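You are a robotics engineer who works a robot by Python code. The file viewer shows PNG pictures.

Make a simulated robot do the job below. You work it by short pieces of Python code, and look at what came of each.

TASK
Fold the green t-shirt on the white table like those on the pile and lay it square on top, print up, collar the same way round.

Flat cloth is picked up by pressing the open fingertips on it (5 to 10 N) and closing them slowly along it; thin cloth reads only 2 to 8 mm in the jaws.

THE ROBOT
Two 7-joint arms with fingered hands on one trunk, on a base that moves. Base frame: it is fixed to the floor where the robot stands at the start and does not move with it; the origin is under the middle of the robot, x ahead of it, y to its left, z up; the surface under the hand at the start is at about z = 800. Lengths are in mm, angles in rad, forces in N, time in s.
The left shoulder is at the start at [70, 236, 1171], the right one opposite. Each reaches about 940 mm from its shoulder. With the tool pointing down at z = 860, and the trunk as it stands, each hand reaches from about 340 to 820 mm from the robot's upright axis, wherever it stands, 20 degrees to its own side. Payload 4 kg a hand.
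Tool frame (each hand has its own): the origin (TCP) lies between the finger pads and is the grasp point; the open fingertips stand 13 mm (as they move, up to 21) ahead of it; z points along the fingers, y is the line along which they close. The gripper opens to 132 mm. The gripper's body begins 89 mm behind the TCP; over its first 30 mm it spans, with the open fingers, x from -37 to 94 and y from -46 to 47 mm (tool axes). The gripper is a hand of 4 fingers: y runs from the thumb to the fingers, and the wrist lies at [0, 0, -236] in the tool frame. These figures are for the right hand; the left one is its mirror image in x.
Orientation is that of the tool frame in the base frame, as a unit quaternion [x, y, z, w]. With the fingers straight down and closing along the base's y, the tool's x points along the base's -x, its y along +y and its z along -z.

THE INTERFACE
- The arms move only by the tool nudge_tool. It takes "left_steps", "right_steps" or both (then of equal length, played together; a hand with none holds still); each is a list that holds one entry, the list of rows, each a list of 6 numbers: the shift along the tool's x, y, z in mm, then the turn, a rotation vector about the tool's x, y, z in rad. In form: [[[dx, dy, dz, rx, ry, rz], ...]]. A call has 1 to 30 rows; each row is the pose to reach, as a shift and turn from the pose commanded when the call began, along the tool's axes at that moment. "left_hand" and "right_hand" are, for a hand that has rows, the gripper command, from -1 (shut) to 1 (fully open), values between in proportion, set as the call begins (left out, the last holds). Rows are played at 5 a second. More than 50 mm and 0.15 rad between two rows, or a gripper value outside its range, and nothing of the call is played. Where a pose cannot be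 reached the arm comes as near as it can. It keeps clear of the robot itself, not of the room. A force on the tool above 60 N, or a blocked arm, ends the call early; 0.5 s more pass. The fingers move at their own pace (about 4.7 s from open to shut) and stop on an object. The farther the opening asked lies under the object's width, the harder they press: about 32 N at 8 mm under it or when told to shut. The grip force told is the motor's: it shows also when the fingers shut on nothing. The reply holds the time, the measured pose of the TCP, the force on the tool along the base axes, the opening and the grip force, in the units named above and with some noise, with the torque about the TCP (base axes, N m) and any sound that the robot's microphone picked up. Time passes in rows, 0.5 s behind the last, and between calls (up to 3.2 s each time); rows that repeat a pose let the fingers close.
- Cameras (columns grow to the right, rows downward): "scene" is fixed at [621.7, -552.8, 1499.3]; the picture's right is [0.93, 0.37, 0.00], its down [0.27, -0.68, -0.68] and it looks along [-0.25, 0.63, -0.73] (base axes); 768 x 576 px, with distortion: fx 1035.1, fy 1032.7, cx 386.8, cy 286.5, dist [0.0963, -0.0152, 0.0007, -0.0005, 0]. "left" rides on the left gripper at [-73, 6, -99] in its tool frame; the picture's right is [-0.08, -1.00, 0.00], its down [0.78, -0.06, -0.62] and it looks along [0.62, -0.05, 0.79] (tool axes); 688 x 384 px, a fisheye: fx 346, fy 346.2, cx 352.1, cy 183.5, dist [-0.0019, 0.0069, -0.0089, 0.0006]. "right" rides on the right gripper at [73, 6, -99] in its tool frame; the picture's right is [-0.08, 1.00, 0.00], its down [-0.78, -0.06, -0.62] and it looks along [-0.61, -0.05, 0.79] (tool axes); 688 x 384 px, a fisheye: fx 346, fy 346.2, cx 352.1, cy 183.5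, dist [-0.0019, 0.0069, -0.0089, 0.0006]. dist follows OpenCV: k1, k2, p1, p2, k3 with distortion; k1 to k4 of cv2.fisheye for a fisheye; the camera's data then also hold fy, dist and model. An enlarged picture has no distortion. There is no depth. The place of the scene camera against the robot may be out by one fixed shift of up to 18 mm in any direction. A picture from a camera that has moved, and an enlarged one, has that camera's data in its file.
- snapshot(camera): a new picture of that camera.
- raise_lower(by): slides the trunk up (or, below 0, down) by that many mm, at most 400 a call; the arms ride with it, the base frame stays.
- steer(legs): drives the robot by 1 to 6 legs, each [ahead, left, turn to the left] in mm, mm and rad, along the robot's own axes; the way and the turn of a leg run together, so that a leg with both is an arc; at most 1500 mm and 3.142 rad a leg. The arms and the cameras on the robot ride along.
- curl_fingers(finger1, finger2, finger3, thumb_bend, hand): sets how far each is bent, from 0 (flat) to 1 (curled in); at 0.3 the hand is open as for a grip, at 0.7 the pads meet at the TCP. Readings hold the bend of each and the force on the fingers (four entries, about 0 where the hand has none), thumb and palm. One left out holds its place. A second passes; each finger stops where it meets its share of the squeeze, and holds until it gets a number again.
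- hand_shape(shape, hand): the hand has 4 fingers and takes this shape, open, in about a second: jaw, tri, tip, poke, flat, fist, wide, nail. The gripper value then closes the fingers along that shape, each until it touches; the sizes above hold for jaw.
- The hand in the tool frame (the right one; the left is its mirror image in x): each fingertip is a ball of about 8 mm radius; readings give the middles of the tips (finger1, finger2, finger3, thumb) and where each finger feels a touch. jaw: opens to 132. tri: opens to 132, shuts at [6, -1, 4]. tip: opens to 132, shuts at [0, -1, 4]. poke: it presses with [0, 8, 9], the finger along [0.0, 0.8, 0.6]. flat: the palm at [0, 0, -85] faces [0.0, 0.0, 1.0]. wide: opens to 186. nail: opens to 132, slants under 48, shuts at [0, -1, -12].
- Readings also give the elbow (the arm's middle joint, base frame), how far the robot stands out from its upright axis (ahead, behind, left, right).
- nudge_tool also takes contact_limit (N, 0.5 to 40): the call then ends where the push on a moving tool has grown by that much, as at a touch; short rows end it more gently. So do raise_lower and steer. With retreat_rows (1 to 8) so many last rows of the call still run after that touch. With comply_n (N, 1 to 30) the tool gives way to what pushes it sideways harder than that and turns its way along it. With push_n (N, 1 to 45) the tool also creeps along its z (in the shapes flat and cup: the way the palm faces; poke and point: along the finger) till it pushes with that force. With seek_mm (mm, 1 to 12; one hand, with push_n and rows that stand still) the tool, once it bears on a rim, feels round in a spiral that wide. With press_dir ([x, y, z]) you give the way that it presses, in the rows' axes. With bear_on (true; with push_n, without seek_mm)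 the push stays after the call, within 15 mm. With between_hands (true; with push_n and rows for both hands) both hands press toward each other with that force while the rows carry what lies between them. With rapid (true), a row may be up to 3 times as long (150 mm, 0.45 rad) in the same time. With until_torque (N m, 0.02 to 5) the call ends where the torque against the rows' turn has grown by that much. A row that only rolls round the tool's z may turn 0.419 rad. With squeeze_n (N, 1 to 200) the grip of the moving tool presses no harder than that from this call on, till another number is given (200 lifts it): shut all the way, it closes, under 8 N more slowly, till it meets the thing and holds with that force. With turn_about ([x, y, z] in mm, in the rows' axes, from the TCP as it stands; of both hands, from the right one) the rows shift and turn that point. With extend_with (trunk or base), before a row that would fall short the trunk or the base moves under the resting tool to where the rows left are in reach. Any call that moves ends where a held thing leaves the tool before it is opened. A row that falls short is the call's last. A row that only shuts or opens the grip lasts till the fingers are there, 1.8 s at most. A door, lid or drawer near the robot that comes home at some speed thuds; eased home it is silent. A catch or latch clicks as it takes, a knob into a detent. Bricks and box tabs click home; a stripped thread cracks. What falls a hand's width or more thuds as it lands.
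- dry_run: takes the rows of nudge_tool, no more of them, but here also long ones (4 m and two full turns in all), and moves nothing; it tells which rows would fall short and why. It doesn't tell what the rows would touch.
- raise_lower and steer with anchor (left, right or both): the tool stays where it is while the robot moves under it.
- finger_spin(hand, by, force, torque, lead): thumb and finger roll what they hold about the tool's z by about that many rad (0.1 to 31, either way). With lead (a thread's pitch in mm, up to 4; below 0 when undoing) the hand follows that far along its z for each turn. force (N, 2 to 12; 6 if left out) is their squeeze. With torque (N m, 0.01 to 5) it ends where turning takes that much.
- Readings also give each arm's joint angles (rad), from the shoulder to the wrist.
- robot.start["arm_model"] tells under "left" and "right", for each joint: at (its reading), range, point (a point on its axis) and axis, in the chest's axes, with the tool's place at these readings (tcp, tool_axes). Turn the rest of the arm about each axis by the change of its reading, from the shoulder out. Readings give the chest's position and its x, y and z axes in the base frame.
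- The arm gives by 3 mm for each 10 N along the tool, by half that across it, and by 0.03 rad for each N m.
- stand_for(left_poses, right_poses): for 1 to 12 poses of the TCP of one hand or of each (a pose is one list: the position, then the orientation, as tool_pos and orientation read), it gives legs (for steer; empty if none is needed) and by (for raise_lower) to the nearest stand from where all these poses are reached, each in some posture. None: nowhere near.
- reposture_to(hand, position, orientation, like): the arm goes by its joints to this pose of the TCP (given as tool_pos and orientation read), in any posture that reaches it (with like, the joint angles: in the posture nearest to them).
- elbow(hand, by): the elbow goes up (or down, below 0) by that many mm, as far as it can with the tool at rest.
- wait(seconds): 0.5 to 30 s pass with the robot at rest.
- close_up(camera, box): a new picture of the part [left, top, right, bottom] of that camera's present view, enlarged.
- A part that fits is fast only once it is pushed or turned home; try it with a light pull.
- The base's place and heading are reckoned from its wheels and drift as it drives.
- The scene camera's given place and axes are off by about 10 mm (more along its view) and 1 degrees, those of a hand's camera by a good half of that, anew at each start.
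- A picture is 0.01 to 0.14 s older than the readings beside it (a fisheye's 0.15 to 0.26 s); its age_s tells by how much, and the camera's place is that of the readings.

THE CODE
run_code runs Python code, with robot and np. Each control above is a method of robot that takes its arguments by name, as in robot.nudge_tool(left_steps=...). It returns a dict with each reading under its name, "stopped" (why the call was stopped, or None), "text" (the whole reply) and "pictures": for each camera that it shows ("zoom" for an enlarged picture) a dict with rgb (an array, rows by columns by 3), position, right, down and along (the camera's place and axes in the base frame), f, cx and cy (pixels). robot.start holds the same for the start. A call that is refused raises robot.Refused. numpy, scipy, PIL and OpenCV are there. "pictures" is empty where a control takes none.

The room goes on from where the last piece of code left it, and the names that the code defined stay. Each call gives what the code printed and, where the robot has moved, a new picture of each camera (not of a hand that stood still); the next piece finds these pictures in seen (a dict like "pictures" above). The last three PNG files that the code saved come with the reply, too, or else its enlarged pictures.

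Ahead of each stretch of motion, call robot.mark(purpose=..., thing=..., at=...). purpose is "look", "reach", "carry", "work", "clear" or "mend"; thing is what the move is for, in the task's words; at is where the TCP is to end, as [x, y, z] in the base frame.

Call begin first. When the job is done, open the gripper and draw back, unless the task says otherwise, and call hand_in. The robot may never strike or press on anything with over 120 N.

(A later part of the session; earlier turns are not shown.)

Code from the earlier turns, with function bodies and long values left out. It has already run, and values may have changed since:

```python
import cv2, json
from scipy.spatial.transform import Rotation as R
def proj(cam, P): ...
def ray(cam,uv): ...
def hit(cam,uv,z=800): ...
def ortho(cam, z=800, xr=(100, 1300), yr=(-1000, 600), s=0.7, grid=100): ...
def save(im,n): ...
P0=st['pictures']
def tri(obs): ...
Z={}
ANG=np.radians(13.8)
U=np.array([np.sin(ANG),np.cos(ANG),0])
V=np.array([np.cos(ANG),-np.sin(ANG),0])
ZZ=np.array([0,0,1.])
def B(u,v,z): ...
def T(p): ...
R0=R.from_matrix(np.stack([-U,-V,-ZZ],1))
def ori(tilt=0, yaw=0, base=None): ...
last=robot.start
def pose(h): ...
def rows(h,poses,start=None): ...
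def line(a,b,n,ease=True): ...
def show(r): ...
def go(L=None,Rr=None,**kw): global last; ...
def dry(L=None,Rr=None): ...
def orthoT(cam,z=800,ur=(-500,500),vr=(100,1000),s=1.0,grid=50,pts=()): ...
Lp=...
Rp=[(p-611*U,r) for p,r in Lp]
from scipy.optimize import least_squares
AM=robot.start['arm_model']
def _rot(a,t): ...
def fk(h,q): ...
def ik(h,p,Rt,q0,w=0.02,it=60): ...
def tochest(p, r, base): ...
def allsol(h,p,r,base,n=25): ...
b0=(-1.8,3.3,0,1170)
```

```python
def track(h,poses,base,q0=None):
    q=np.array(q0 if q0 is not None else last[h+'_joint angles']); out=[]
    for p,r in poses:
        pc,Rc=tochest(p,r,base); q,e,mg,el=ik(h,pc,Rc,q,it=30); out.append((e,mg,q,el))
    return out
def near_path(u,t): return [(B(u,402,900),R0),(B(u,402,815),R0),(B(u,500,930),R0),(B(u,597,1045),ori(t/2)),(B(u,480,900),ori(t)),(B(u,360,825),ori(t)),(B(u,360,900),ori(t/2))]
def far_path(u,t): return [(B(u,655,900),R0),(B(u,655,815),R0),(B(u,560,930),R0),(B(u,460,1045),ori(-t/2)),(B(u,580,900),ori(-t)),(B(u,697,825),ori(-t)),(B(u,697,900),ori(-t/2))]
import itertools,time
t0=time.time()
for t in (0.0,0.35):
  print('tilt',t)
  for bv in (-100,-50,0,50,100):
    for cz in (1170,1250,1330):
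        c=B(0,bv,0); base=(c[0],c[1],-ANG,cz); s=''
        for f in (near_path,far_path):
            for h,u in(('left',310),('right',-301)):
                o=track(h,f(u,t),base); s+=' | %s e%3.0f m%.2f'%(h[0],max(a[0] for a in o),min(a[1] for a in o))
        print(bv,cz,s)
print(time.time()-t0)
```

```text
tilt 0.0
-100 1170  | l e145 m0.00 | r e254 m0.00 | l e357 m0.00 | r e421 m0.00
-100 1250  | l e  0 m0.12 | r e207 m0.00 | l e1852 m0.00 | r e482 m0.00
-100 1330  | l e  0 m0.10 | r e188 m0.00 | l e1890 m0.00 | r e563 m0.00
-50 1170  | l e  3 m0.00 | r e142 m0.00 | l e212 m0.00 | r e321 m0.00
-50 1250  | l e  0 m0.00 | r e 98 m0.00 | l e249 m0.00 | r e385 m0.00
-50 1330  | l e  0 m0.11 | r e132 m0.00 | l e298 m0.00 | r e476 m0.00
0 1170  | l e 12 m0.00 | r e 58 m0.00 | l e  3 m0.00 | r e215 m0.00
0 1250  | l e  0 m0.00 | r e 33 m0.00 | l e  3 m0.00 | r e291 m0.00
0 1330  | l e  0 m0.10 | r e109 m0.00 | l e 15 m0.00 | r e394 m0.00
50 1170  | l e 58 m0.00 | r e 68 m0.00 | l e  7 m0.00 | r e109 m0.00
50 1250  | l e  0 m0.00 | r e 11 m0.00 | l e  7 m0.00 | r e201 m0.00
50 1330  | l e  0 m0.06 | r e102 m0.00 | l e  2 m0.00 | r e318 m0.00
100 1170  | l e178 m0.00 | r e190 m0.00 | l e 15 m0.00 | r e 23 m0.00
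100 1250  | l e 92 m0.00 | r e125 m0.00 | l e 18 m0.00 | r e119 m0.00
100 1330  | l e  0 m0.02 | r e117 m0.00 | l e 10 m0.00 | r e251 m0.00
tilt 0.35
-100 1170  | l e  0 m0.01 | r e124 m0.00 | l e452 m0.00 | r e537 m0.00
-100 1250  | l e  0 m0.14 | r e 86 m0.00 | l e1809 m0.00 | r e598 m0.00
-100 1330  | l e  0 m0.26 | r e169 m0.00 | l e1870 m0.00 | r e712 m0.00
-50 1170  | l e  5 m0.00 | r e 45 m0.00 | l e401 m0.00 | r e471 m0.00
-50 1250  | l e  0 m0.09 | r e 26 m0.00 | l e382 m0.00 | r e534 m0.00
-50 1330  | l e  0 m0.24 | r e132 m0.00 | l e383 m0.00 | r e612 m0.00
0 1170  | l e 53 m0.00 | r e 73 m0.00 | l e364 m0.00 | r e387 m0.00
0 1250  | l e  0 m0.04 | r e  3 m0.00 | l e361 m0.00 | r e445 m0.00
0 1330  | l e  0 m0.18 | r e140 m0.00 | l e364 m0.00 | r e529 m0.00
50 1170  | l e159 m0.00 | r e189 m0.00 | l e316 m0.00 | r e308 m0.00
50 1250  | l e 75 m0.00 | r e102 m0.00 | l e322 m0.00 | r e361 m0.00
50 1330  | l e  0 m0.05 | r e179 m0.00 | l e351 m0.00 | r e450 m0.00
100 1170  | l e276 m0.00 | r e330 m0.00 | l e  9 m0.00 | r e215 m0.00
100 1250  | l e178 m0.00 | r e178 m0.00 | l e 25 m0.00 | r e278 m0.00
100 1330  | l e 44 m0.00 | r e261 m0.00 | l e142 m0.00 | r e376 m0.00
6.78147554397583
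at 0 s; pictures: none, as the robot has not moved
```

```python
def ik2(h,p,Rt,q0,it=40):
    # maximise joint margin subject to pose
    from scipy.optimize import minimize
    m=AM[h]; lo,hi=m['_rg'].T
    def res(q):
        pp,Rm,pts,axs=fk(h,q)
        e=np.r_[(pp-p),300*R.from_matrix(Rm@Rt.T).as_rotvec()]
        mg=np.minimum(q-lo,hi-q)
        return np.r_[e,6*np.maximum(0,0.6-mg)**2]
    s=least_squares(res,np.clip(q0,lo+1e-3,hi-1e-3),bounds=(lo,hi),max_nfev=it)
    q=s.x; r=res(q); mg=np.minimum(q-lo,hi-q)
    return q,np.linalg.norm(r[:6]),mg.min(),fk(h,q)[2][3],int(mg.argmin())+1
qA=np.array([1.9,0.6,-2.1,1.8,-1.1,0.3,-0.6]); qB=np.array([-0.4,2.2,0.1,2.0,-0.9,0.3,-0.5])
base=(0,0,0,1170)
Rd=R.from_matrix(np.stack([[0,-1,0],[-1,0,0],[0,0,-1]],1))
for nm,q0 in(('A',qA),('B',qB)):
    print(nm,'right arm y=-305; rows: tcp z below chest; cols: x')
    xs=range(300,801,50); print('     ',' '.join('%7d'%x for x in xs))
    for dz in(-50,-120,-200,-280,-360,-440,-520,-600):
        s=''
        for x in xs:
            q,e,mg,el,j=ik2('right',np.array([x,-305,dz]),Rd.as_matrix(),q0)
            s+=' %5.2f/%d'%(mg,j) if e<2 else '   --  '+' '
        print('%5d'%dz,s)
```

```text
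A right arm y=-305; rows: tcp z below chest; cols: x
          300     350     400     450     500     550     600     650     700     750     800
  -50    --      --     0.01/5  0.06/5  0.09/5  0.08/3  0.04/3   --      --      --      --   
 -120    --     0.02/5  0.08/5  0.13/5  0.15/5  0.16/5  0.14/5  0.09/3   --      --      --   
 -200    --     0.07/4  0.15/5  0.18/5  0.20/5  0.21/5  0.21/5  0.19/5  0.04/3   --      --   
 -280    --     0.08/4  0.20/5  0.23/5  0.26/5  0.27/5  0.27/5  0.26/5  0.20/3   --      --   
 -360   0.00/4  0.15/4  0.27/5  0.30/5  0.32/5  0.33/5  0.34/5  0.32/5  0.27/5   --      --   
 -440   0.15/4  0.29/4  0.36/5  0.38/5  0.39/5  0.40/5  0.40/5  0.38/5  0.18/3   --      --   
 -520   0.34/4  0.46/4  0.48/5  0.48/5  0.48/5  0.48/5  0.47/5  0.44/5   --      --      --   
 -600   0.56/4  0.59/3  0.60/3  0.59/5  0.58/5  0.56/5  0.54/5  0.05/3   --      --      --   
B right arm y=-305; rows: tcp z below chest; cols: x
          300     350     400     450     500     550     600     650     700     750     800
  -50   0.11/4  0.17/2  0.13/2  0.07/2  0.00/2   --      --      --      --      --      --   
 -120    --     0.14/4  0.22/2  0.17/2  0.11/2  0.02/2   --      --      --      --      --   
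 -200    --     0.07/4  0.24/4  0.25/2  0.18/2  0.10/2  0.00/2   --      --      --      --   
 -280    --     0.07/4  0.24/4  0.28/2  0.19/2  0.10/2  0.00/2   --      --      --      --   
 -360   0.00/4  0.14/4  0.25/1  0.19/1  0.12/1  0.05/1   --      --      --      --      --   
 -440   0.10/1  0.08/1  0.05/1  0.01/1   --      --      --      --      --      --      --   
 -520    --      --      --      --      --      --      --      --      --      --      --   
 -600   0.38/5   --      --      --      --      --      --      --      --      --      --
at 0 s; pictures: none, as the robot has not moved
```

```python
robot.mark(purpose='reach',thing='green t-shirt, near fold line',at=B(310,402,815).round().tolist())
r=robot.steer(legs=[[-58,0,-0.242]]); last={**last,**r}; print(r['text'])
P1=r['pictures']
r=robot.raise_lower(by=80); last={**last,**r}; show(r); print(r['robot x, y, heading'],r['chest position'],r['stands out'])
```

```text
time: 1.9
left_tool_pos: [354.1, -39.2, 1020.8]
left_orientation: [0.117, 0.993, 0.001, 0.001]
left_ft_force: [0.0, 0.1, -0.3]
left_ft_torque: [-0.02, 0.01, -0.02]
left_grip_width: 132.0
left_grip_force: 0.0
left_shape: jaw
left_bend: [0.3, 0.3, 0.3, 0.3]
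left_finger forces: [0.0, 0.1, 0.1, 0.0, 0.0, 0.0]
left_fingertips: [[-23.0, 74.5, 4.9], [-0.2, 73.1, 5.0], [23.1, 74.0, 5.6], [-0.1, -75.9, 3.9]]
left_joint angles: [2.3, 0.37, -1.854, 2.087, -1.222, 0.579, -1.412]
left_elbow: [337.9, 251.9, 1387.1]
right_tool_pos: [314.0, -461.8, 1122.6]
right_orientation: [0.118, 0.993, 0.0, -0.002]
right_ft_force: [0.0, 0.3, 0.2]
right_ft_torque: [-0.06, -0.01, 0.0]
right_grip_width: 132.0
right_grip_force: 0.1
right_shape: jaw
right_bend: [0.3, 0.3, 0.3, 0.3]
right_finger forces: [0.0, 0.0, 0.1, 0.0, 0.1, 0.0]
right_fingertips: [[22.6, 74.1, 4.8], [0.1, 74.2, 5.1], [-22.7, 74.4, 5.6], [-0.3, -74.7, 3.7]]
right_joint angles: [-0.276, 2.496, 0.44, 1.796, -1.309, 0.846, 0.686]
right_elbow: [8.9, -457.1, 1438.0]
trunk travel left (down, up): [-650.0, 290.0]
robot x, y, heading: [-57.5, 7.2, -0.239]
stands out: [530.0, 290.0, 400.0, 520.0]
chest position: [-54.5, 4.4, 1170.4]
chest axes: [[0.9711, -0.2387, -0.0031], [0.2387, 0.9711, 0.0009], [0.0028, -0.0016, 1.0]]
t 3.4 stopped: None
left uvz [  46.   353.  1100.1] zaxis [ 0.  0. -1.] yaxis [ 1.   -0.01  0.  ] F [0. 0. 0.] w 132.0 g 0.2 ff [0.1, 0.0, 0.1, 0.0, 0.0, 0.0]
    tips [[-23.0, 74.5, 4.9], [-0.2, 73.1, 5.0], [23.1, 74.0, 5.6], [-0.1, -75.9, 3.9]] q [2.3, 0.37, -1.855, 2.089, -1.22, 0.578, -1.408] elb [338.0, 252.0, 1467.2]
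right uvz [-373.9  415.2 1202. ] zaxis [-0. -0. -1.] yaxis [ 1.   -0.01 -0.  ] F [ 0.1 -0.  -0.1] w 132.0 g 0.1 ff [0.0, 0.0, 0.1, 0.0, 0.1, 0.1]
    tips [[22.6, 74.1, 4.8], [0.1, 74.2, 5.1], [-22.7, 74.4, 5.6], [-0.3, -74.7, 3.7]] q [-0.276, 2.494, 0.442, 1.798, -1.309, 0.843, 0.688] elb [9.1, -457.0, 1517.1]
[-57.4, 7.2, -0.239] [-54.1, 4.2, 1250.9] [530.0, 290.0, 400.0, 520.0]
at 3 s; pictures: scene, right, left
```

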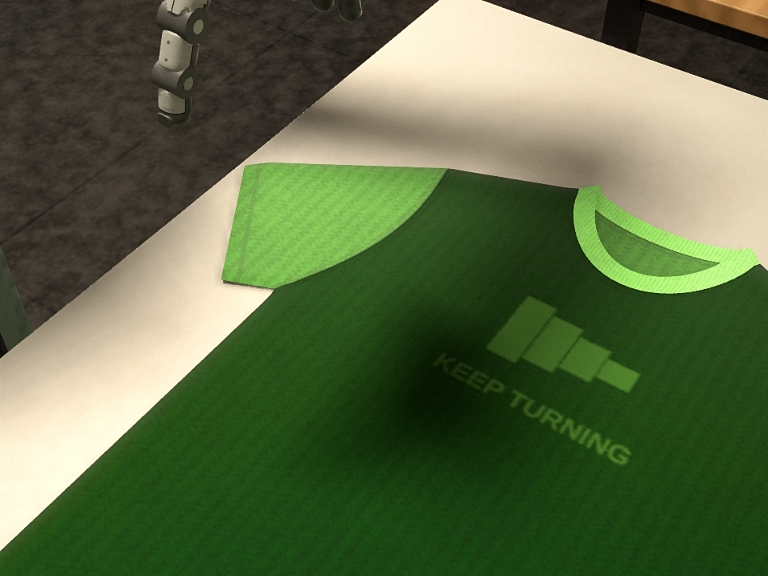

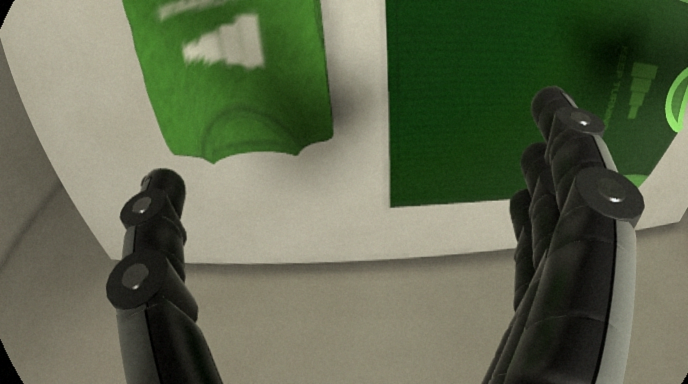

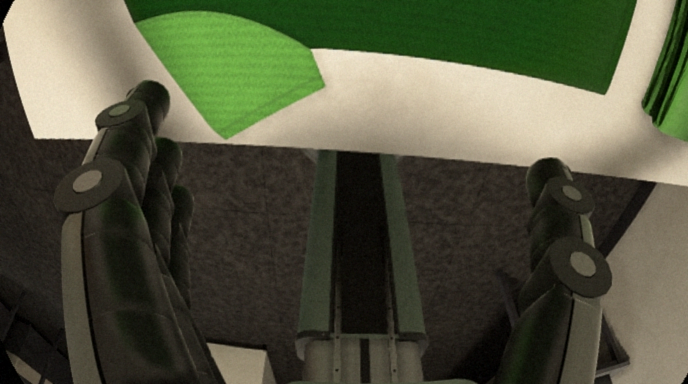

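```python
P2=dict(seen)
Z['r5']=robot.close_up(camera='right',box=[110,0,350,170])['pictures']['zoom']
Z['l5']=robot.close_up(camera='left',box=[460,160,688,384])['pictures']['zoom']
save(orthoT(Z['r5'],z=850,ur=(-850,-300),vr=(200,750),s=1.4),'a.png')
im=(255*(Z['l5']['rgb']/255.)**0.6).astype(np.uint8); save(im,'b.png')
save(orthoT(P2['left'],z=0,ur=(-1600,800),vr=(-1600,400),s=0.4,grid=200),'c.png')
```

```text
at 3 s; pictures: a.png, b.png, c.png
```

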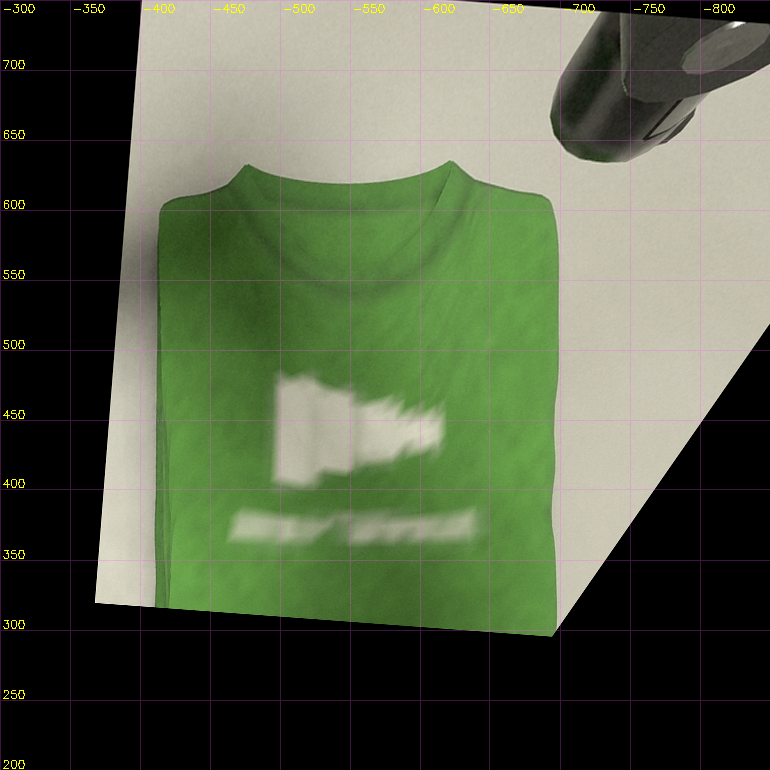

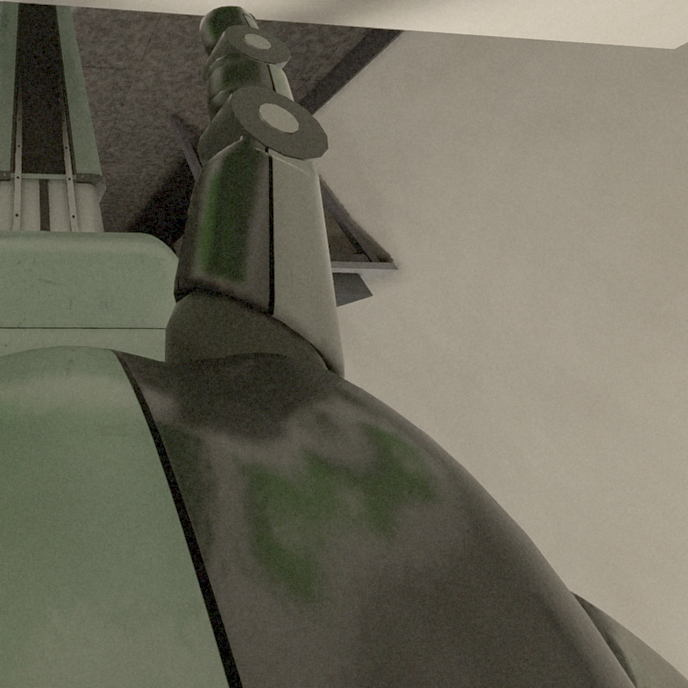

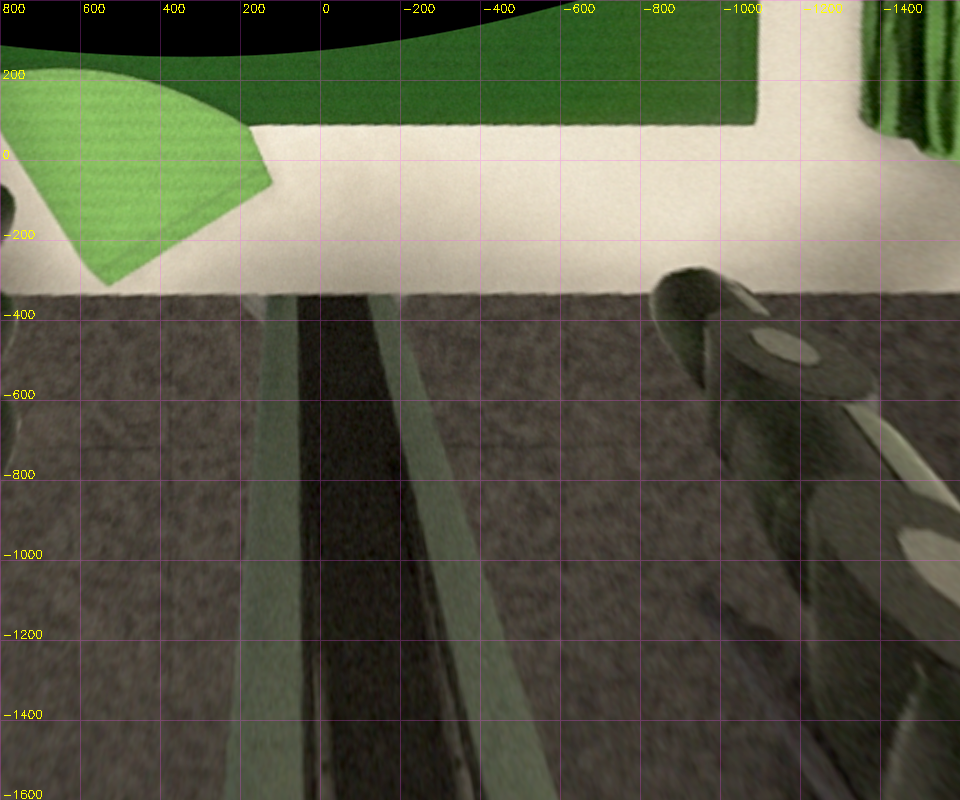

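```python
for uv in[(372,29),(300,105),(170,114)]: print('floor',T(hit(Z['l5'],uv,0)).round())
print('table right near corner',T(hit(Z['l5'],(673,48),800)).round())
print('table right far',T(hit(P2['right'],(112,260),800)).round(),T(hit(P2['right'],(30,120),800)).round(),T(hit(P2['right'],(340,263),800)).round())
def ortpix(c,r,ur,vr,s,z): return B(ur[1]-c/s,vr[1]-r/s,z)
for (c,r_),uv in[((248,165),(508,613)),((452,161),(358,592))]:
    p=ortpix(c,r_,(-850,-300),(200,750),1.4,850)
    q,e=tri([(Z['r5'],proj(Z['r5'],p)),(Z['r1'],uv)]); print(T(q).round(),e)
print('hem far',T(hit(P2['right'],(390.5,207),802)).round(),'hem near L',T(hit(P2['left'],(607,95),802)).round(), 'tip',T(hit(P2['left'],(226,139),802)).round(),'low',T(hit(P2['left'],(325,86),802)).round(),'pit',T(hit(P2['left'],(312,49),802)).round())
```

```text
floor [-1681.  -343.     0.]
floor [-1691.  -926.     0.]
floor [ -939. -1081.     0.]
table right near corner [-1062.   177.   800.]
table right far [-1100.   957.   800.] [-1102.   499.   800.] [-441.  961.  800.]
[-478.  633.  849.] [0.44261329483296974, 0.4426132948328739]
[-623.  635.  851.] [0.7685387033560092, 0.7685387033559788]
hem far [-325.  794.  802.] hem near L [-330.  315.  802.] tip [209. 181. 802.] low [ 74. 266. 802.] pit [ 91. 312. 802.]
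at 3 s; pictures: none, as the robot has not moved
```

```python
def curbase(): 
    x,y,hd=last['robot x, y, heading']; return (x,y,hd,last['chest position'][2])
pt=B(-301,412,990)
pc,Rc=tochest(pt,R0,curbase()); q,e,mg,el,j=ik2('right',pc,Rc,qA); print(q.round(2),e,mg,el)
robot.mark(purpose='reach',thing='green t-shirt, hem end of the near fold line',at=B(-301,412,815).round().tolist())
try:
    r=robot.reposture_to(hand='right',position=pt.tolist(),orientation=R0.as_quat().tolist(),like=q.tolist()); last={**last,**r}; show(r)
except robot.Refused as ex: print('refused',ex)
```

```text
[ 2.23  0.87 -2.29  2.05 -1.22  0.28 -0.5 ] 0.008766305065183916 0.2413164792888225 [ 269.1183375  -485.37629683  133.41074966]
t 9.8 stopped: None
left uvz [  46.4  353.  1100.8] zaxis [ 0.  0. -1.] yaxis [ 1.   -0.01  0.  ] F [-0.  -0.2 -0.2] w 132.0 g 0.1 ff [0.1, 0.0, 0.0, 0.1, 0.0, 0.0]
    tips [[-23.0, 74.5, 4.9], [-0.2, 73.1, 5.0], [23.1, 74.0, 5.6], [-0.1, -75.9, 3.9]] q [2.302, 0.37, -1.854, 2.091, -1.22, 0.579, -1.408] elb [338.0, 252.1, 1467.9]
right uvz [-300.9  411.5  989.9] zaxis [ 0.  0. -1.] yaxis [-0. -1. -0.] F [ 0.4 -0.2 -0.3] w 132.0 g 0.1 ff [0.0, 0.0, 0.1, 0.0, 0.1, 0.1]
    tips [[22.6, 74.1, 4.8], [0.1, 74.2, 5.1], [-22.7, 74.4, 5.6], [-0.3, -74.7, 3.7]] q [2.25, 0.88, -2.295, 2.058, -1.222, 0.283, -0.497] elb [87.8, -532.1, 1385.2]
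at 10 s; pictures: scene, right
```

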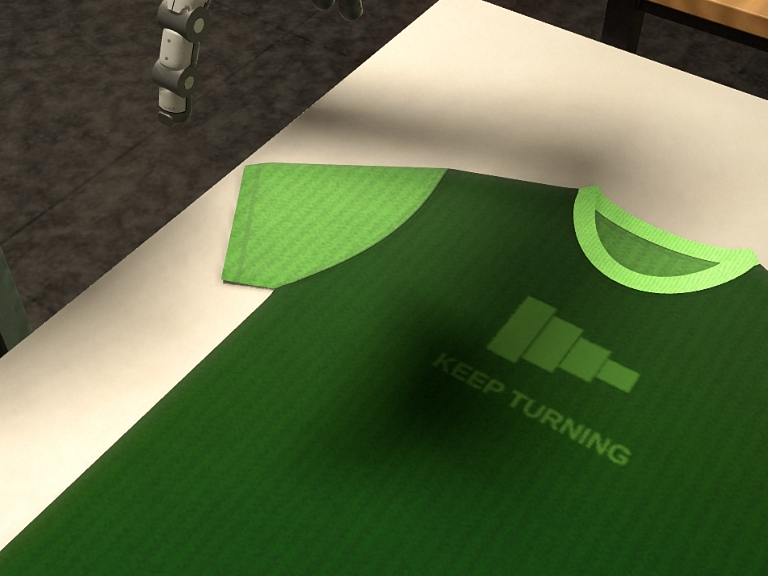

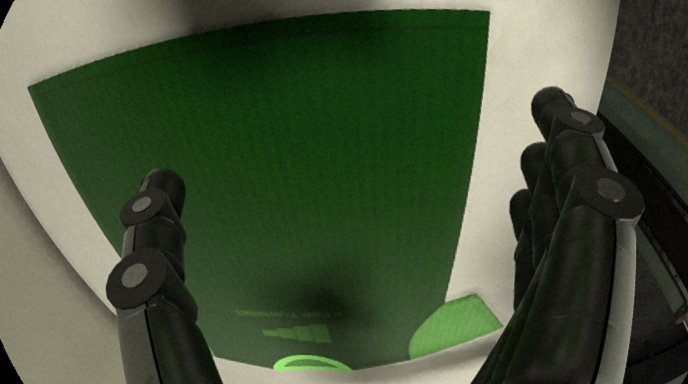

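```python
P3=dict(seen)
for n,uv in[('hem near',(490,12)),('hem far',(27.5,88)),('pit',(446,301)),('low',(475,293)),('tip',(503,326))]: print(n,T(hit(P3['right'],uv,802)).round())
def gv(w): return w/66-1
robot.mark(purpose='reach',thing='green t-shirt, shoulder and hem ends of the near fold line',at=B(318,412,815).round().tolist())
L=line(pose('left'),(B(318,412,880),R0),15); Rr=line(pose('right'),(B(-301,412,880),R0),15)
d=dry(L,Rr)
if 'short' not in d['text']: r=go(L,Rr,left_hand=gv(56),right_hand=gv(56))
```

```text
hem near [-322.  293.  802.]
hem far [-324.  806.  802.]
pit [101. 293. 802.]
low [ 87. 248. 802.]
tip [223. 161. 802.]
every row is in reach
left fingertips at the last pose, as now bent (base frame): [[409.0, 251.0, 876.0], [403.0, 229.0, 876.0], [398.0, 207.0, 876.0], [549.0, 193.0, 877.0]]
right fingertips at the last pose, as now bent (base frame): [[251.0, -396.0, 875.0], [257.0, -373.0, 875.0], [262.0, -351.0, 875.0], [401.0, -409.0, 876.0]]
t 13.8 stopped: None
left uvz [318.6 411.5 880.9] zaxis [ 0.  0. -1.] yaxis [ 0. -1.  0.] F [-0.2 -0.1 -0.2] w 55.0 g 0.1 ff [0.1, 0.0, 0.1, 0.0, 0.0, 0.0]
    tips [[-22.8, 36.1, 6.2], [0.0, 35.6, 6.2], [23.0, 36.3, 6.8], [0.7, -38.1, 4.3]] q [1.885, 0.986, -2.18, 1.957, -1.187, 0.03, -0.648] elb [334.9, 436.1, 1301.0]
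right uvz [-300.1  412.2  880.1] zaxis [ 0. -0. -1.] yaxis [-0. -1.  0.] F [ 0.3 -0.2 -0.4] w 55.8 g 0.1 ff [0.1, 0.0, 0.0, 0.0, 0.1, 0.0]
    tips [[23.4, 35.5, 5.4], [0.3, 36.8, 4.9], [-22.7, 35.7, 4.2], [-0.5, -38.2, 3.0]] q [1.874, 0.908, -2.171, 1.977, -1.169, 0.031, -0.552] elb [115.0, -544.1, 1305.0]
at 14 s; pictures: scene, right, left
```

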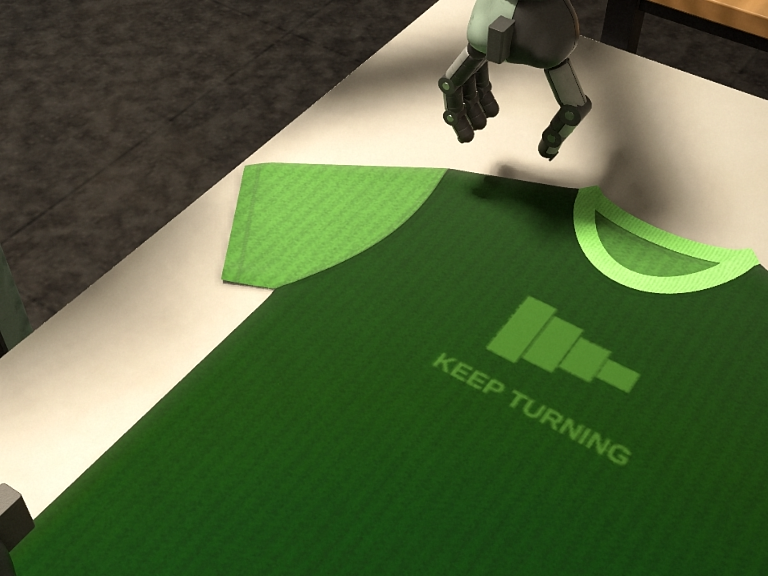

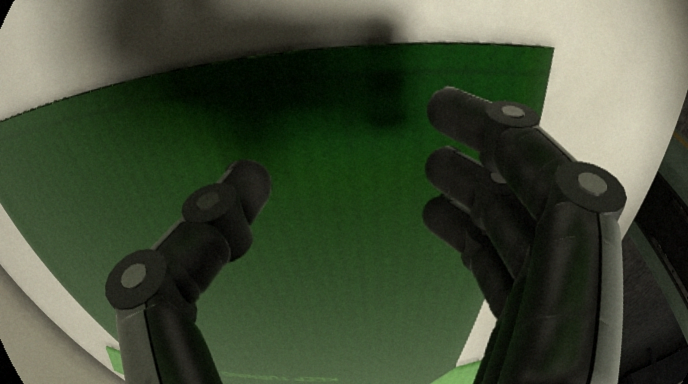

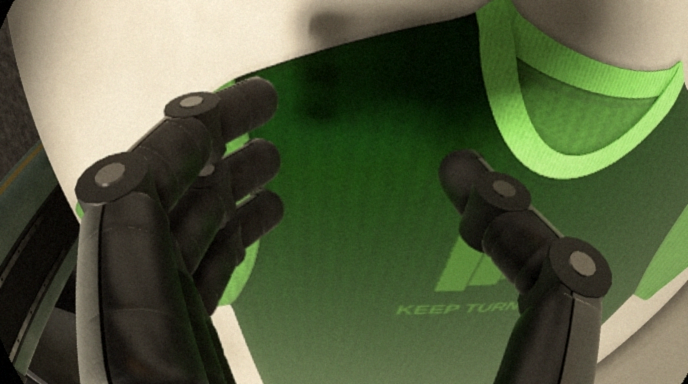

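```python
P4=dict(seen)
OBS={
'hemN':[('right',Z['r1'],(667,76)),('left',P2['left'],(607,95)),('right',P3['right'],(490,12)),('right',P4['right'],(554,47))],
'hemF':[('right',Z['r3'],(114,479)),('right',P2['right'],(390.5,207)),('right',P3['right'],(27.5,88))],
'tip':[('left',Z['l2'],(326,571)),('left',P2['left'],(226,139)),('right',P3['right'],(503,326)),('scene',P0['scene'],(245,165))],
'low':[('left',Z['l2'],(502,538)),('left',P2['left'],(325,86)),('right',P3['right'],(475,293)),('scene',P0['scene'],(222,281))],
'pit':[('left',Z['l2'],(501,484)),('left',P2['left'],(312,49)),('right',P3['right'],(446,301)),('scene',P0['scene'],(274,289))],
'sh':[('left',Z['l2'],(181,322)),('scene',P0['scene'],(448,169)),('left',P2['left'],(131,21)),('left',P4['left'],(236,78))],
'colN':[('scene',Z['s1'],(85,138)),('left',P4['left'],(477,12))],
'colFtip':[('scene',Z['s1'],(693,354)),('right',P0['right'],(655,158)),('left',P4['left'],(682,62))],
'K':[('right',Z['r3'],(629,234)),('left',Z['l2'],(594,227)),('scene',P0['scene'],(438,360)),('left',P4['left'],(401,310))],
'blk':[('right',Z['r3'],(640,279)),('left',Z['l2'],(561,132)),('scene',P0['scene'],(487,347)),('left',P4['left'],(435,291))],
'lowF':[('right',Z['r3'],(398,544)),('right',P4['right'],(106,345)),('left',P4['left'],(645,299))],
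}
CAL={k:np.zeros(6) for k in('left','right','scene')}
def fix(name,cam,c=None):
    c=CAL[name] if c is None else c
    M=np.stack([cam['right'],cam['down'],cam['along']],1); M2=M@R.from_rotvec(c[3:]).as_matrix()
    o=dict(cam); o['position']=cam['position']+M@c[:3]; o['right'],o['down'],o['along']=M2.T; return o
names=list(OBS)
def bres(x,zfix=None):
    cs={'left':x[0:6],'right':x[6:12],'scene':x[12:18]}; z=x[18]; out=[]
    for i,n in enumerate(names):
        p=np.r_[x[19+2*i:21+2*i],z]
        for cn,cam,uv in OBS[n]:
            c=fix(cn,cam,cs[cn]); w=ray(c,uv); d=p-c['position']; dist=np.linalg.norm(d)
            out+=list((d-w*(d@w))/(1.5+0.004*dist))
    for k in('left','right'): out+=list(cs[k][:3]/4)+list(cs[k][3:]/0.01)
    out+=list(cs['scene'][:3]/15)+list(cs['scene'][3:]/0.015)
    out.append((z-802)/10 if zfix is None else (z-zfix)/1.0)
    return np.array(out)
x0=np.r_[np.zeros(18),802,np.concatenate([hit(OBS[n][0][1],OBS[n][0][2])[:2] for n in names])]
s=least_squares(bres,x0,loss='soft_l1'); x=s.x
CAL={'left':x[0:6],'right':x[6:12],'scene':x[12:18]}
print({k:v.round(3) for k,v in CAL.items()},'z',x[18],'cost',s.cost)
for i,n in enumerate(names):
    print(n,T(np.r_[x[19+2*i:21+2*i],0]).round()[:2],[T(hit(fix(cn,c),uv,x[18])).round()[:2].tolist() for cn,c,uv in OBS[n]])
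zt=x[18]
save(orthoT(fix('left',P4['left']),z=zt,ur=(50,450),vr=(250,700),s=1.6,pts=[(318,412)]),'a.png')
save(orthoT(fix('right',P4['right']),z=zt,ur=(-420,-100),vr=(250,700),s=1.6,pts=[(-301,412)]),'b.png')
save(orthoT(fix('scene',P4['scene']),z=zt,ur=(-300,500),vr=(120,750),s=1.1,pts=[(318,412)]),'c.png')
```

```text
{'left': array([-1.95 ,  4.425,  2.899, -0.013, -0.005,  0.015]), 'right': array([-0.351, -0.055,  0.847, -0.003, -0.003,  0.011]), 'scene': array([ 8.567,  0.799,  6.999, -0.   ,  0.02 ,  0.024])} z 811.3240629991354 cost 9.927571976374047
hemN [-323.  298.] [[-324.0, 297.0], [-325.0, 300.0], [-321.0, 297.0], [-324.0, 299.0]]
hemF [-330.  791.] [[-332.0, 793.0], [-330.0, 789.0], [-329.0, 790.0]]
tip [209. 175.] [[209.0, 176.0], [209.0, 177.0], [212.0, 173.0], [209.0, 173.0]]
low [ 74. 257.] [[74.0, 256.0], [75.0, 259.0], [77.0, 256.0], [72.0, 258.0]]
pit [ 92. 303.] [[92.0, 303.0], [91.0, 305.0], [91.0, 301.0], [90.0, 303.0]]
sh [320. 348.] [[319.0, 347.0], [318.0, 347.0], [324.0, 350.0], [320.0, 348.0]]
colN [364. 469.] [[364.0, 469.0], [364.0, 469.0]]
colFtip [372. 639.] [[375.0, 638.0], [368.0, 642.0], [373.0, 636.0]]
K [101. 467.] [[99.0, 465.0], [100.0, 466.0], [102.0, 469.0], [100.0, 470.0]]
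blk [135. 495.] [[135.0, 494.0], [134.0, 494.0], [137.0, 496.0], [133.0, 496.0]]
lowF [ 62. 849.] [[61.0, 847.0], [59.0, 847.0], [61.0, 852.0]]
at 14 s; pictures: a.png, b.png, c.png
```

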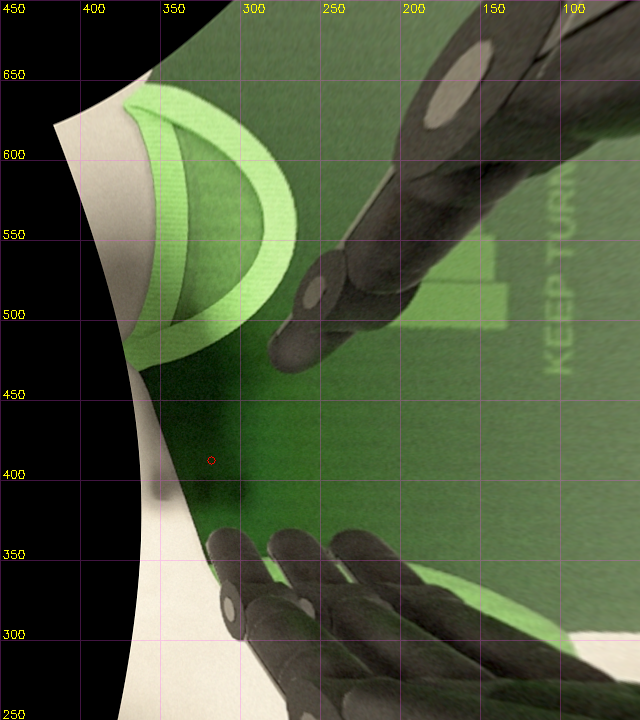

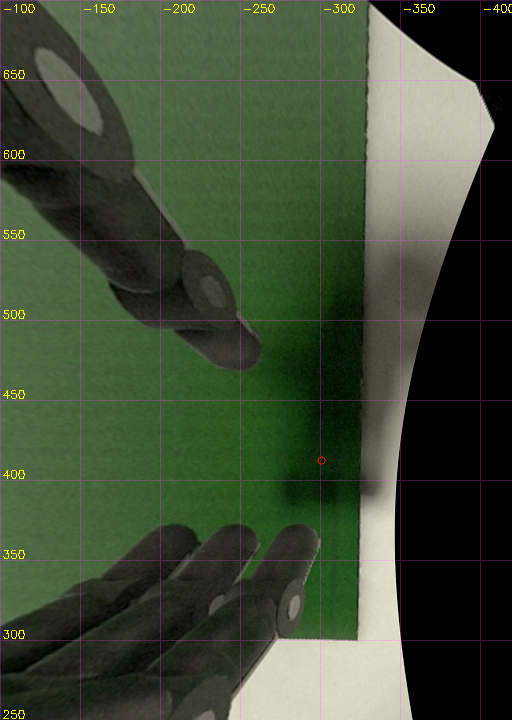

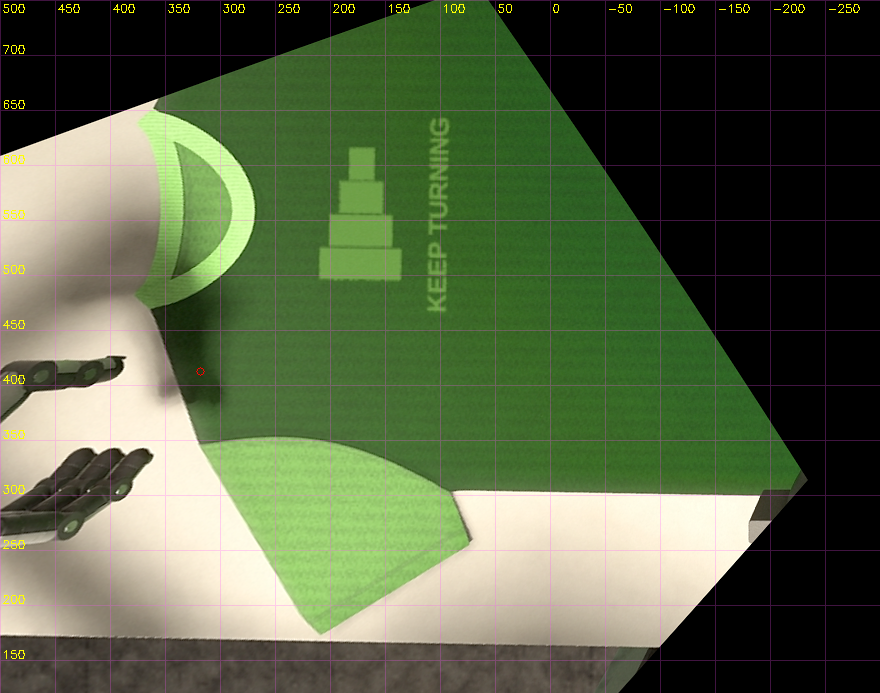

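```python
robot.mark(purpose='reach',thing='green t-shirt, shoulder and hem ends of the near fold line',at=B(312,416,822).round().tolist())
L=line(pose('left'),(B(312,416,834),R0),4); Rr=line(pose('right'),(B(-295,402,834),R0),4)
r=go(L,Rr)
still=lambda n:[[[0,0,0,0,0,0]]*n]
def hold(n,hands=('left','right'),**kw):
    global last
    r=robot.nudge_tool(**{h+'_steps':still(n) for h in hands},**kw); last={**last,**r}; show(r); return r
r=hold(8,push_n=7); print(r['text'][:600])
```

```text
t 15.7 stopped: None
left uvz [312.  415.6 834.1] zaxis [-0. -0. -1.] yaxis [-0.01 -1.    0.  ] F [-0.3 -0.2  0.1] w 55.0 g 0.2 ff [0.0, 0.0, 0.1, 0.1, 0.1, 0.0]
    tips [[-22.8, 36.1, 6.2], [0.0, 35.6, 6.2], [23.0, 36.3, 6.8], [0.7, -38.1, 4.3]] q [1.731, 0.951, -2.133, 1.883, -1.133, -0.04, -0.668] elb [346.8, 424.9, 1271.1]
right uvz [-296.8  402.2  834.7] zaxis [-0. -0. -1.] yaxis [ 0. -1.  0.] F [0.3 0.2 0.2] w 55.8 g 0.0 ff [0.0, 0.0, 0.0, 0.0, 0.1, 0.1]
    tips [[23.4, 35.5, 5.4], [0.3, 36.8, 4.9], [-22.7, 35.7, 4.2], [-0.5, -38.2, 3.0]] q [1.731, 0.904, -2.135, 1.951, -1.131, -0.068, -0.562] elb [122.0, -543.9, 1273.0]
t 17.7 stopped: None
left uvz [311.9 415.5 816.2] zaxis [-0. -0. -1.] yaxis [-0.01 -1.    0.  ] F [ 0.6 -1.1  5.6] w 55.2 g 0.0 ff [0.1, 0.0, 0.0, 0.1, 0.0, 0.0]
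    tips [[-22.8, 36.1, 6.2], [0.7, 36.3, 5.6], [22.8, 35.4, 4.9], [0.7, -38.1, 4.3]] q [1.688, 0.935, -2.138, 1.85, -1.098, -0.058, -0.684] elb [350.8, 420.1, 1261.9]
right uvz [-296.5  402.2  817.7] zaxis [-0. -0. -1.] yaxis [ 0. -1.  0.] F [0.3 0.1 6.7] w 55.8 g 0.0 ff [0.0, 0.0, 0.1, 0.0, 0.1, 0.0]
    tips [[23.0, 35.3, 4.9], [0.1, 34.7, 5.3], [-22.7, 35.7, 4.2], [-0.5, -38.2, 3.0]] q [1.691, 0.89, -2.14, 1.92, -1.1, -0.086, -0.579] elb [126.1, -541.8, 1264.0]
time: 17.7
left_tool_pos: [477.9, 203.8, 816.2]
left_orientation: [-0.619, 0.785, 0.001, -0.001]
left_ft_force: [-0.9, 0.8, 5.6]
left_mean force: [-0.07, -0.01, 0.55]
left_ft_torque: [-0.02, 0.09, -0.01]
left_grip_width: 55.2
left_grip_force: 0.0
left_shape: jaw
left_bend: [0.53, 0.53, 0.53, 0.53]
left_finger forces: [0.1, 0.0, 0.0, 0.1, 0.0, 0.0]
left_fingertips: [[-22.8, 36.1, 6.2], [0.7, 36.3, 5.6], [22.8, 35.4, 4.9], [0.7, -38.1, 4.3]]
left_joint angles: [1.688, 0.935, -2.138, 1.85, -1.098, -0.058, -0.684]
left_elbow: [350.8, 420.1, 1261.9]
right_tool_pos: [319.9, -383.9, 817.7]
right_orie
at 18 s; pictures: scene, right, left
```

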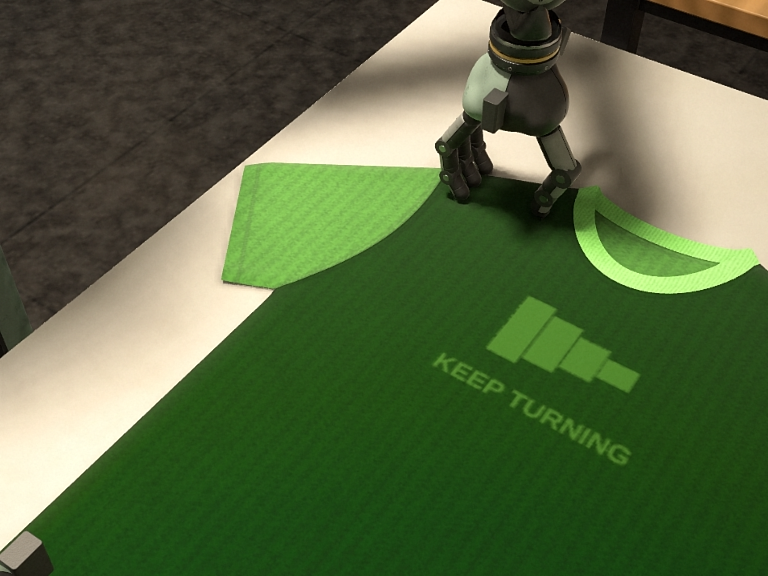

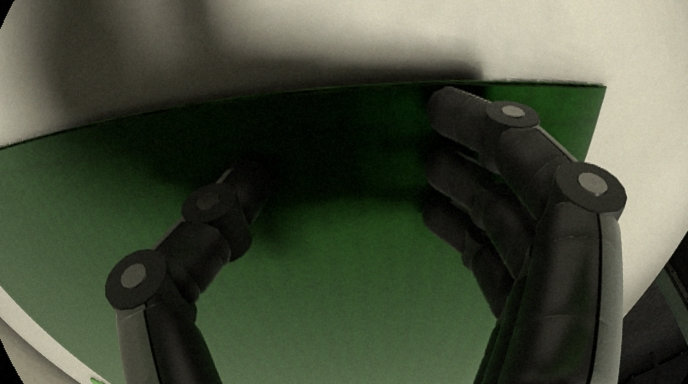

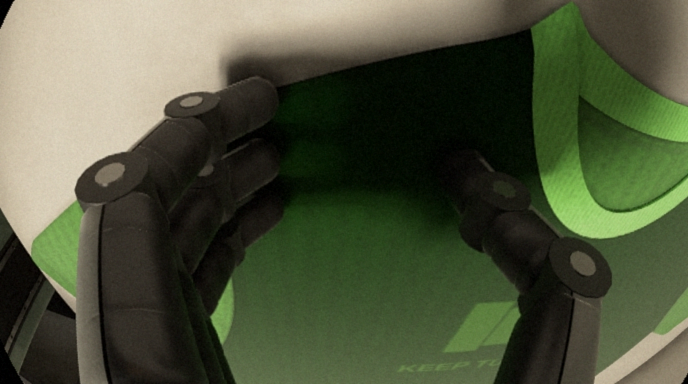

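```python
r=hold(14,push_n=7,left_hand=-1,right_hand=-1)
```

```text
t 23.7 stopped: None
left uvz [311.2 416.8 816.3] zaxis [-0.  0. -1.] yaxis [-0. -1. -0.] F [-1.6  0.5  7.5] w 0.0 g 31.9 ff [0.1, 0.0, 0.0, 0.1, 0.0, 0.0]
    tips [[-22.9, -14.5, -1.9], [0.2, 6.9, 5.4], [23.4, -0.6, 3.6], [0.0, -11.9, 2.7]] q [1.688, 0.937, -2.136, 1.854, -1.094, -0.063, -0.686] elb [349.9, 421.0, 1260.9]
right uvz [-295.4  403.2  819.6] zaxis [-0.  0. -1.] yaxis [ 0. -1. -0.] F [2.5 0.4 6.5] w 0.0 g 31.5 ff [0.2, 0.0, 0.0, 0.0, 0.0, 0.0]
    tips [[23.1, -11.9, -2.7], [-0.4, 10.9, 7.1], [-22.4, -5.1, 1.1], [0.3, 1.1, -2.2]] q [1.695, 0.892, -2.136, 1.923, -1.101, -0.087, -0.579] elb [126.1, -541.8, 1264.0]
at 24 s; pictures: scene, right, left
```

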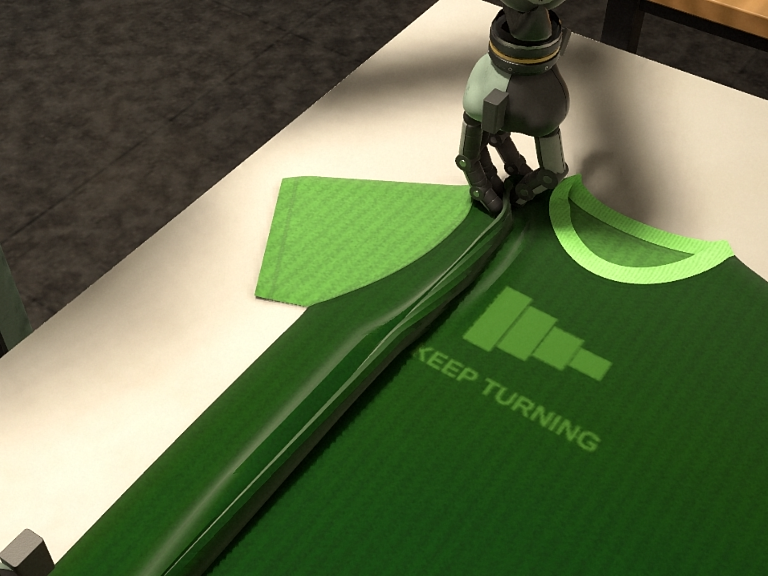

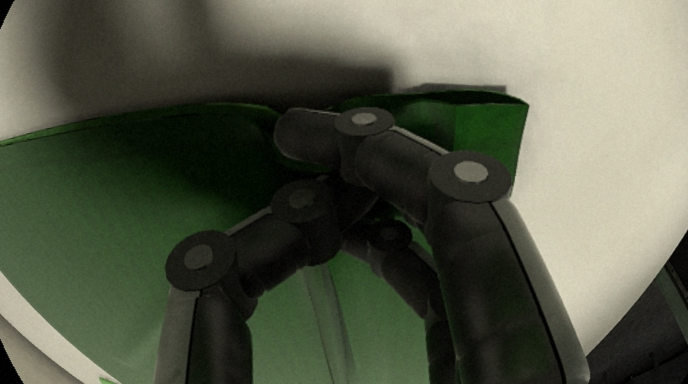

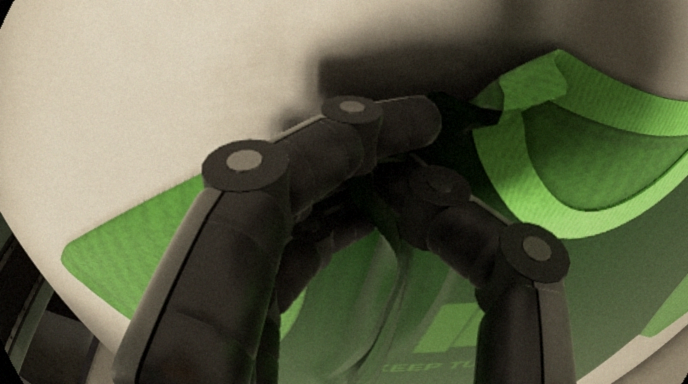

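```python
def bright(im,g=0.55): return (255*(im/255.)**g).astype(np.uint8)
def zoom(cam,box,n=None,g=0.55):
    z=robot.close_up(camera=cam,box=box)['pictures']['zoom']
    if n: save(bright(z['rgb'],g),n)
    return z
zoom('right',[260,40,560,260],'a.png'); zoom('left',[270,40,570,280],'b.png'); zoom('scene',[400,110,640,290],'c.png');
```

```text
at 24 s; pictures: a.png, b.png, c.png
```

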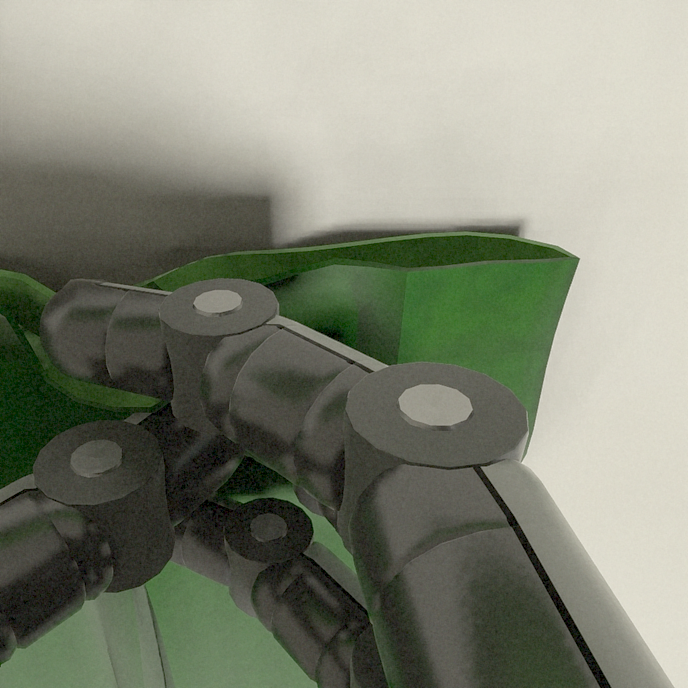

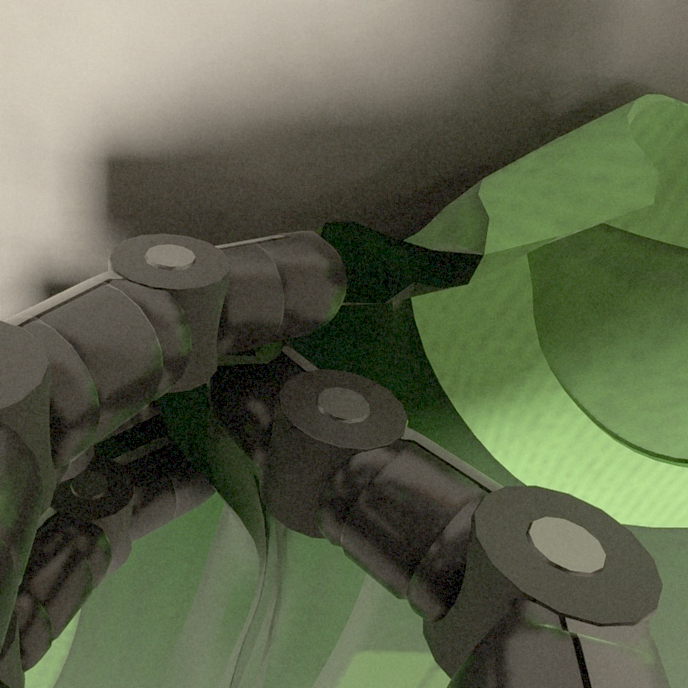

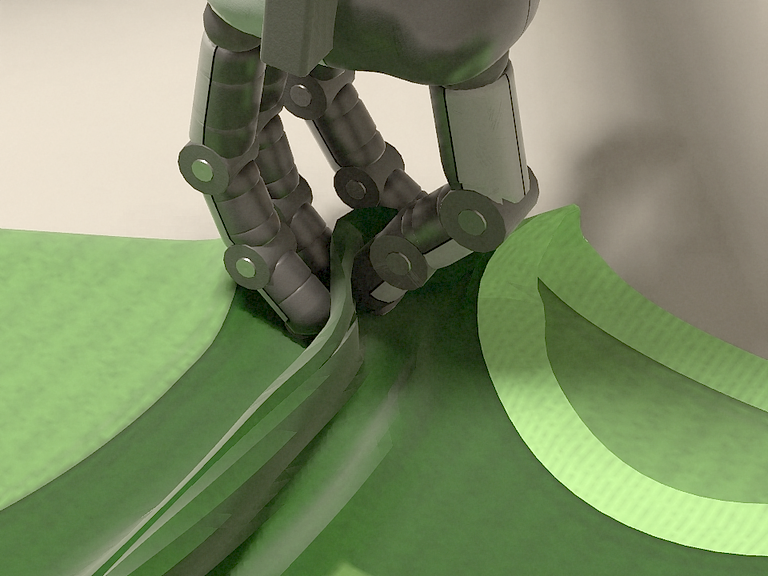

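```python
robot.mark(purpose='work',thing='green t-shirt, lift the near fold line so that side and sleeve hang',at=B(314,600,1045).round().tolist())
def dfun(h,a=20.):
    s=np.sqrt(h*h+2*a*h); return s-a*np.arcsinh(s/a)
hs=[6,16,30,46,62,78,92,100]
L=[(B(312+min(2,h/15),416+dfun(h),817+h),R0) for h in hs]; Rr=[(B(-296-min(2,h/15),402+dfun(h),818+h),R0) for h in hs]
r=go(L,Rr)
```

```text
t 25.8 stopped: None
left uvz [314.7 483.8 914.5] zaxis [-0. -0. -1.] yaxis [-0.01 -1.    0.  ] F [-2.1 -0.2 -0.5] w 0.0 g 31.9 ff [0.0, 0.1, 0.1, 0.0, 0.0, 0.0]
    tips [[-22.9, -14.5, -1.9], [-0.1, 7.7, 5.9], [23.4, -0.6, 3.6], [-0.1, -11.0, 4.0]] q [1.841, 0.86, -2.042, 1.691, -1.283, 0.141, -0.757] elb [361.1, 398.9, 1303.9]
right uvz [-298.5  469.7  914.6] zaxis [-0. -0. -1.] yaxis [ 0. -1.  0.] F [ 2.2 -0.1 -0.6] w 0.0 g 31.9 ff [0.1, 0.1, 0.0, 0.0, 0.0, 0.1]
    tips [[22.3, -12.9, -2.8], [0.0, 11.7, 7.1], [-22.3, -6.5, 1.0], [0.0, 1.9, -2.3]] q [1.847, 0.827, -2.04, 1.773, -1.278, 0.127, -0.648] elb [139.9, -529.0, 1308.1]
at 26 s; pictures: scene, right, left
```

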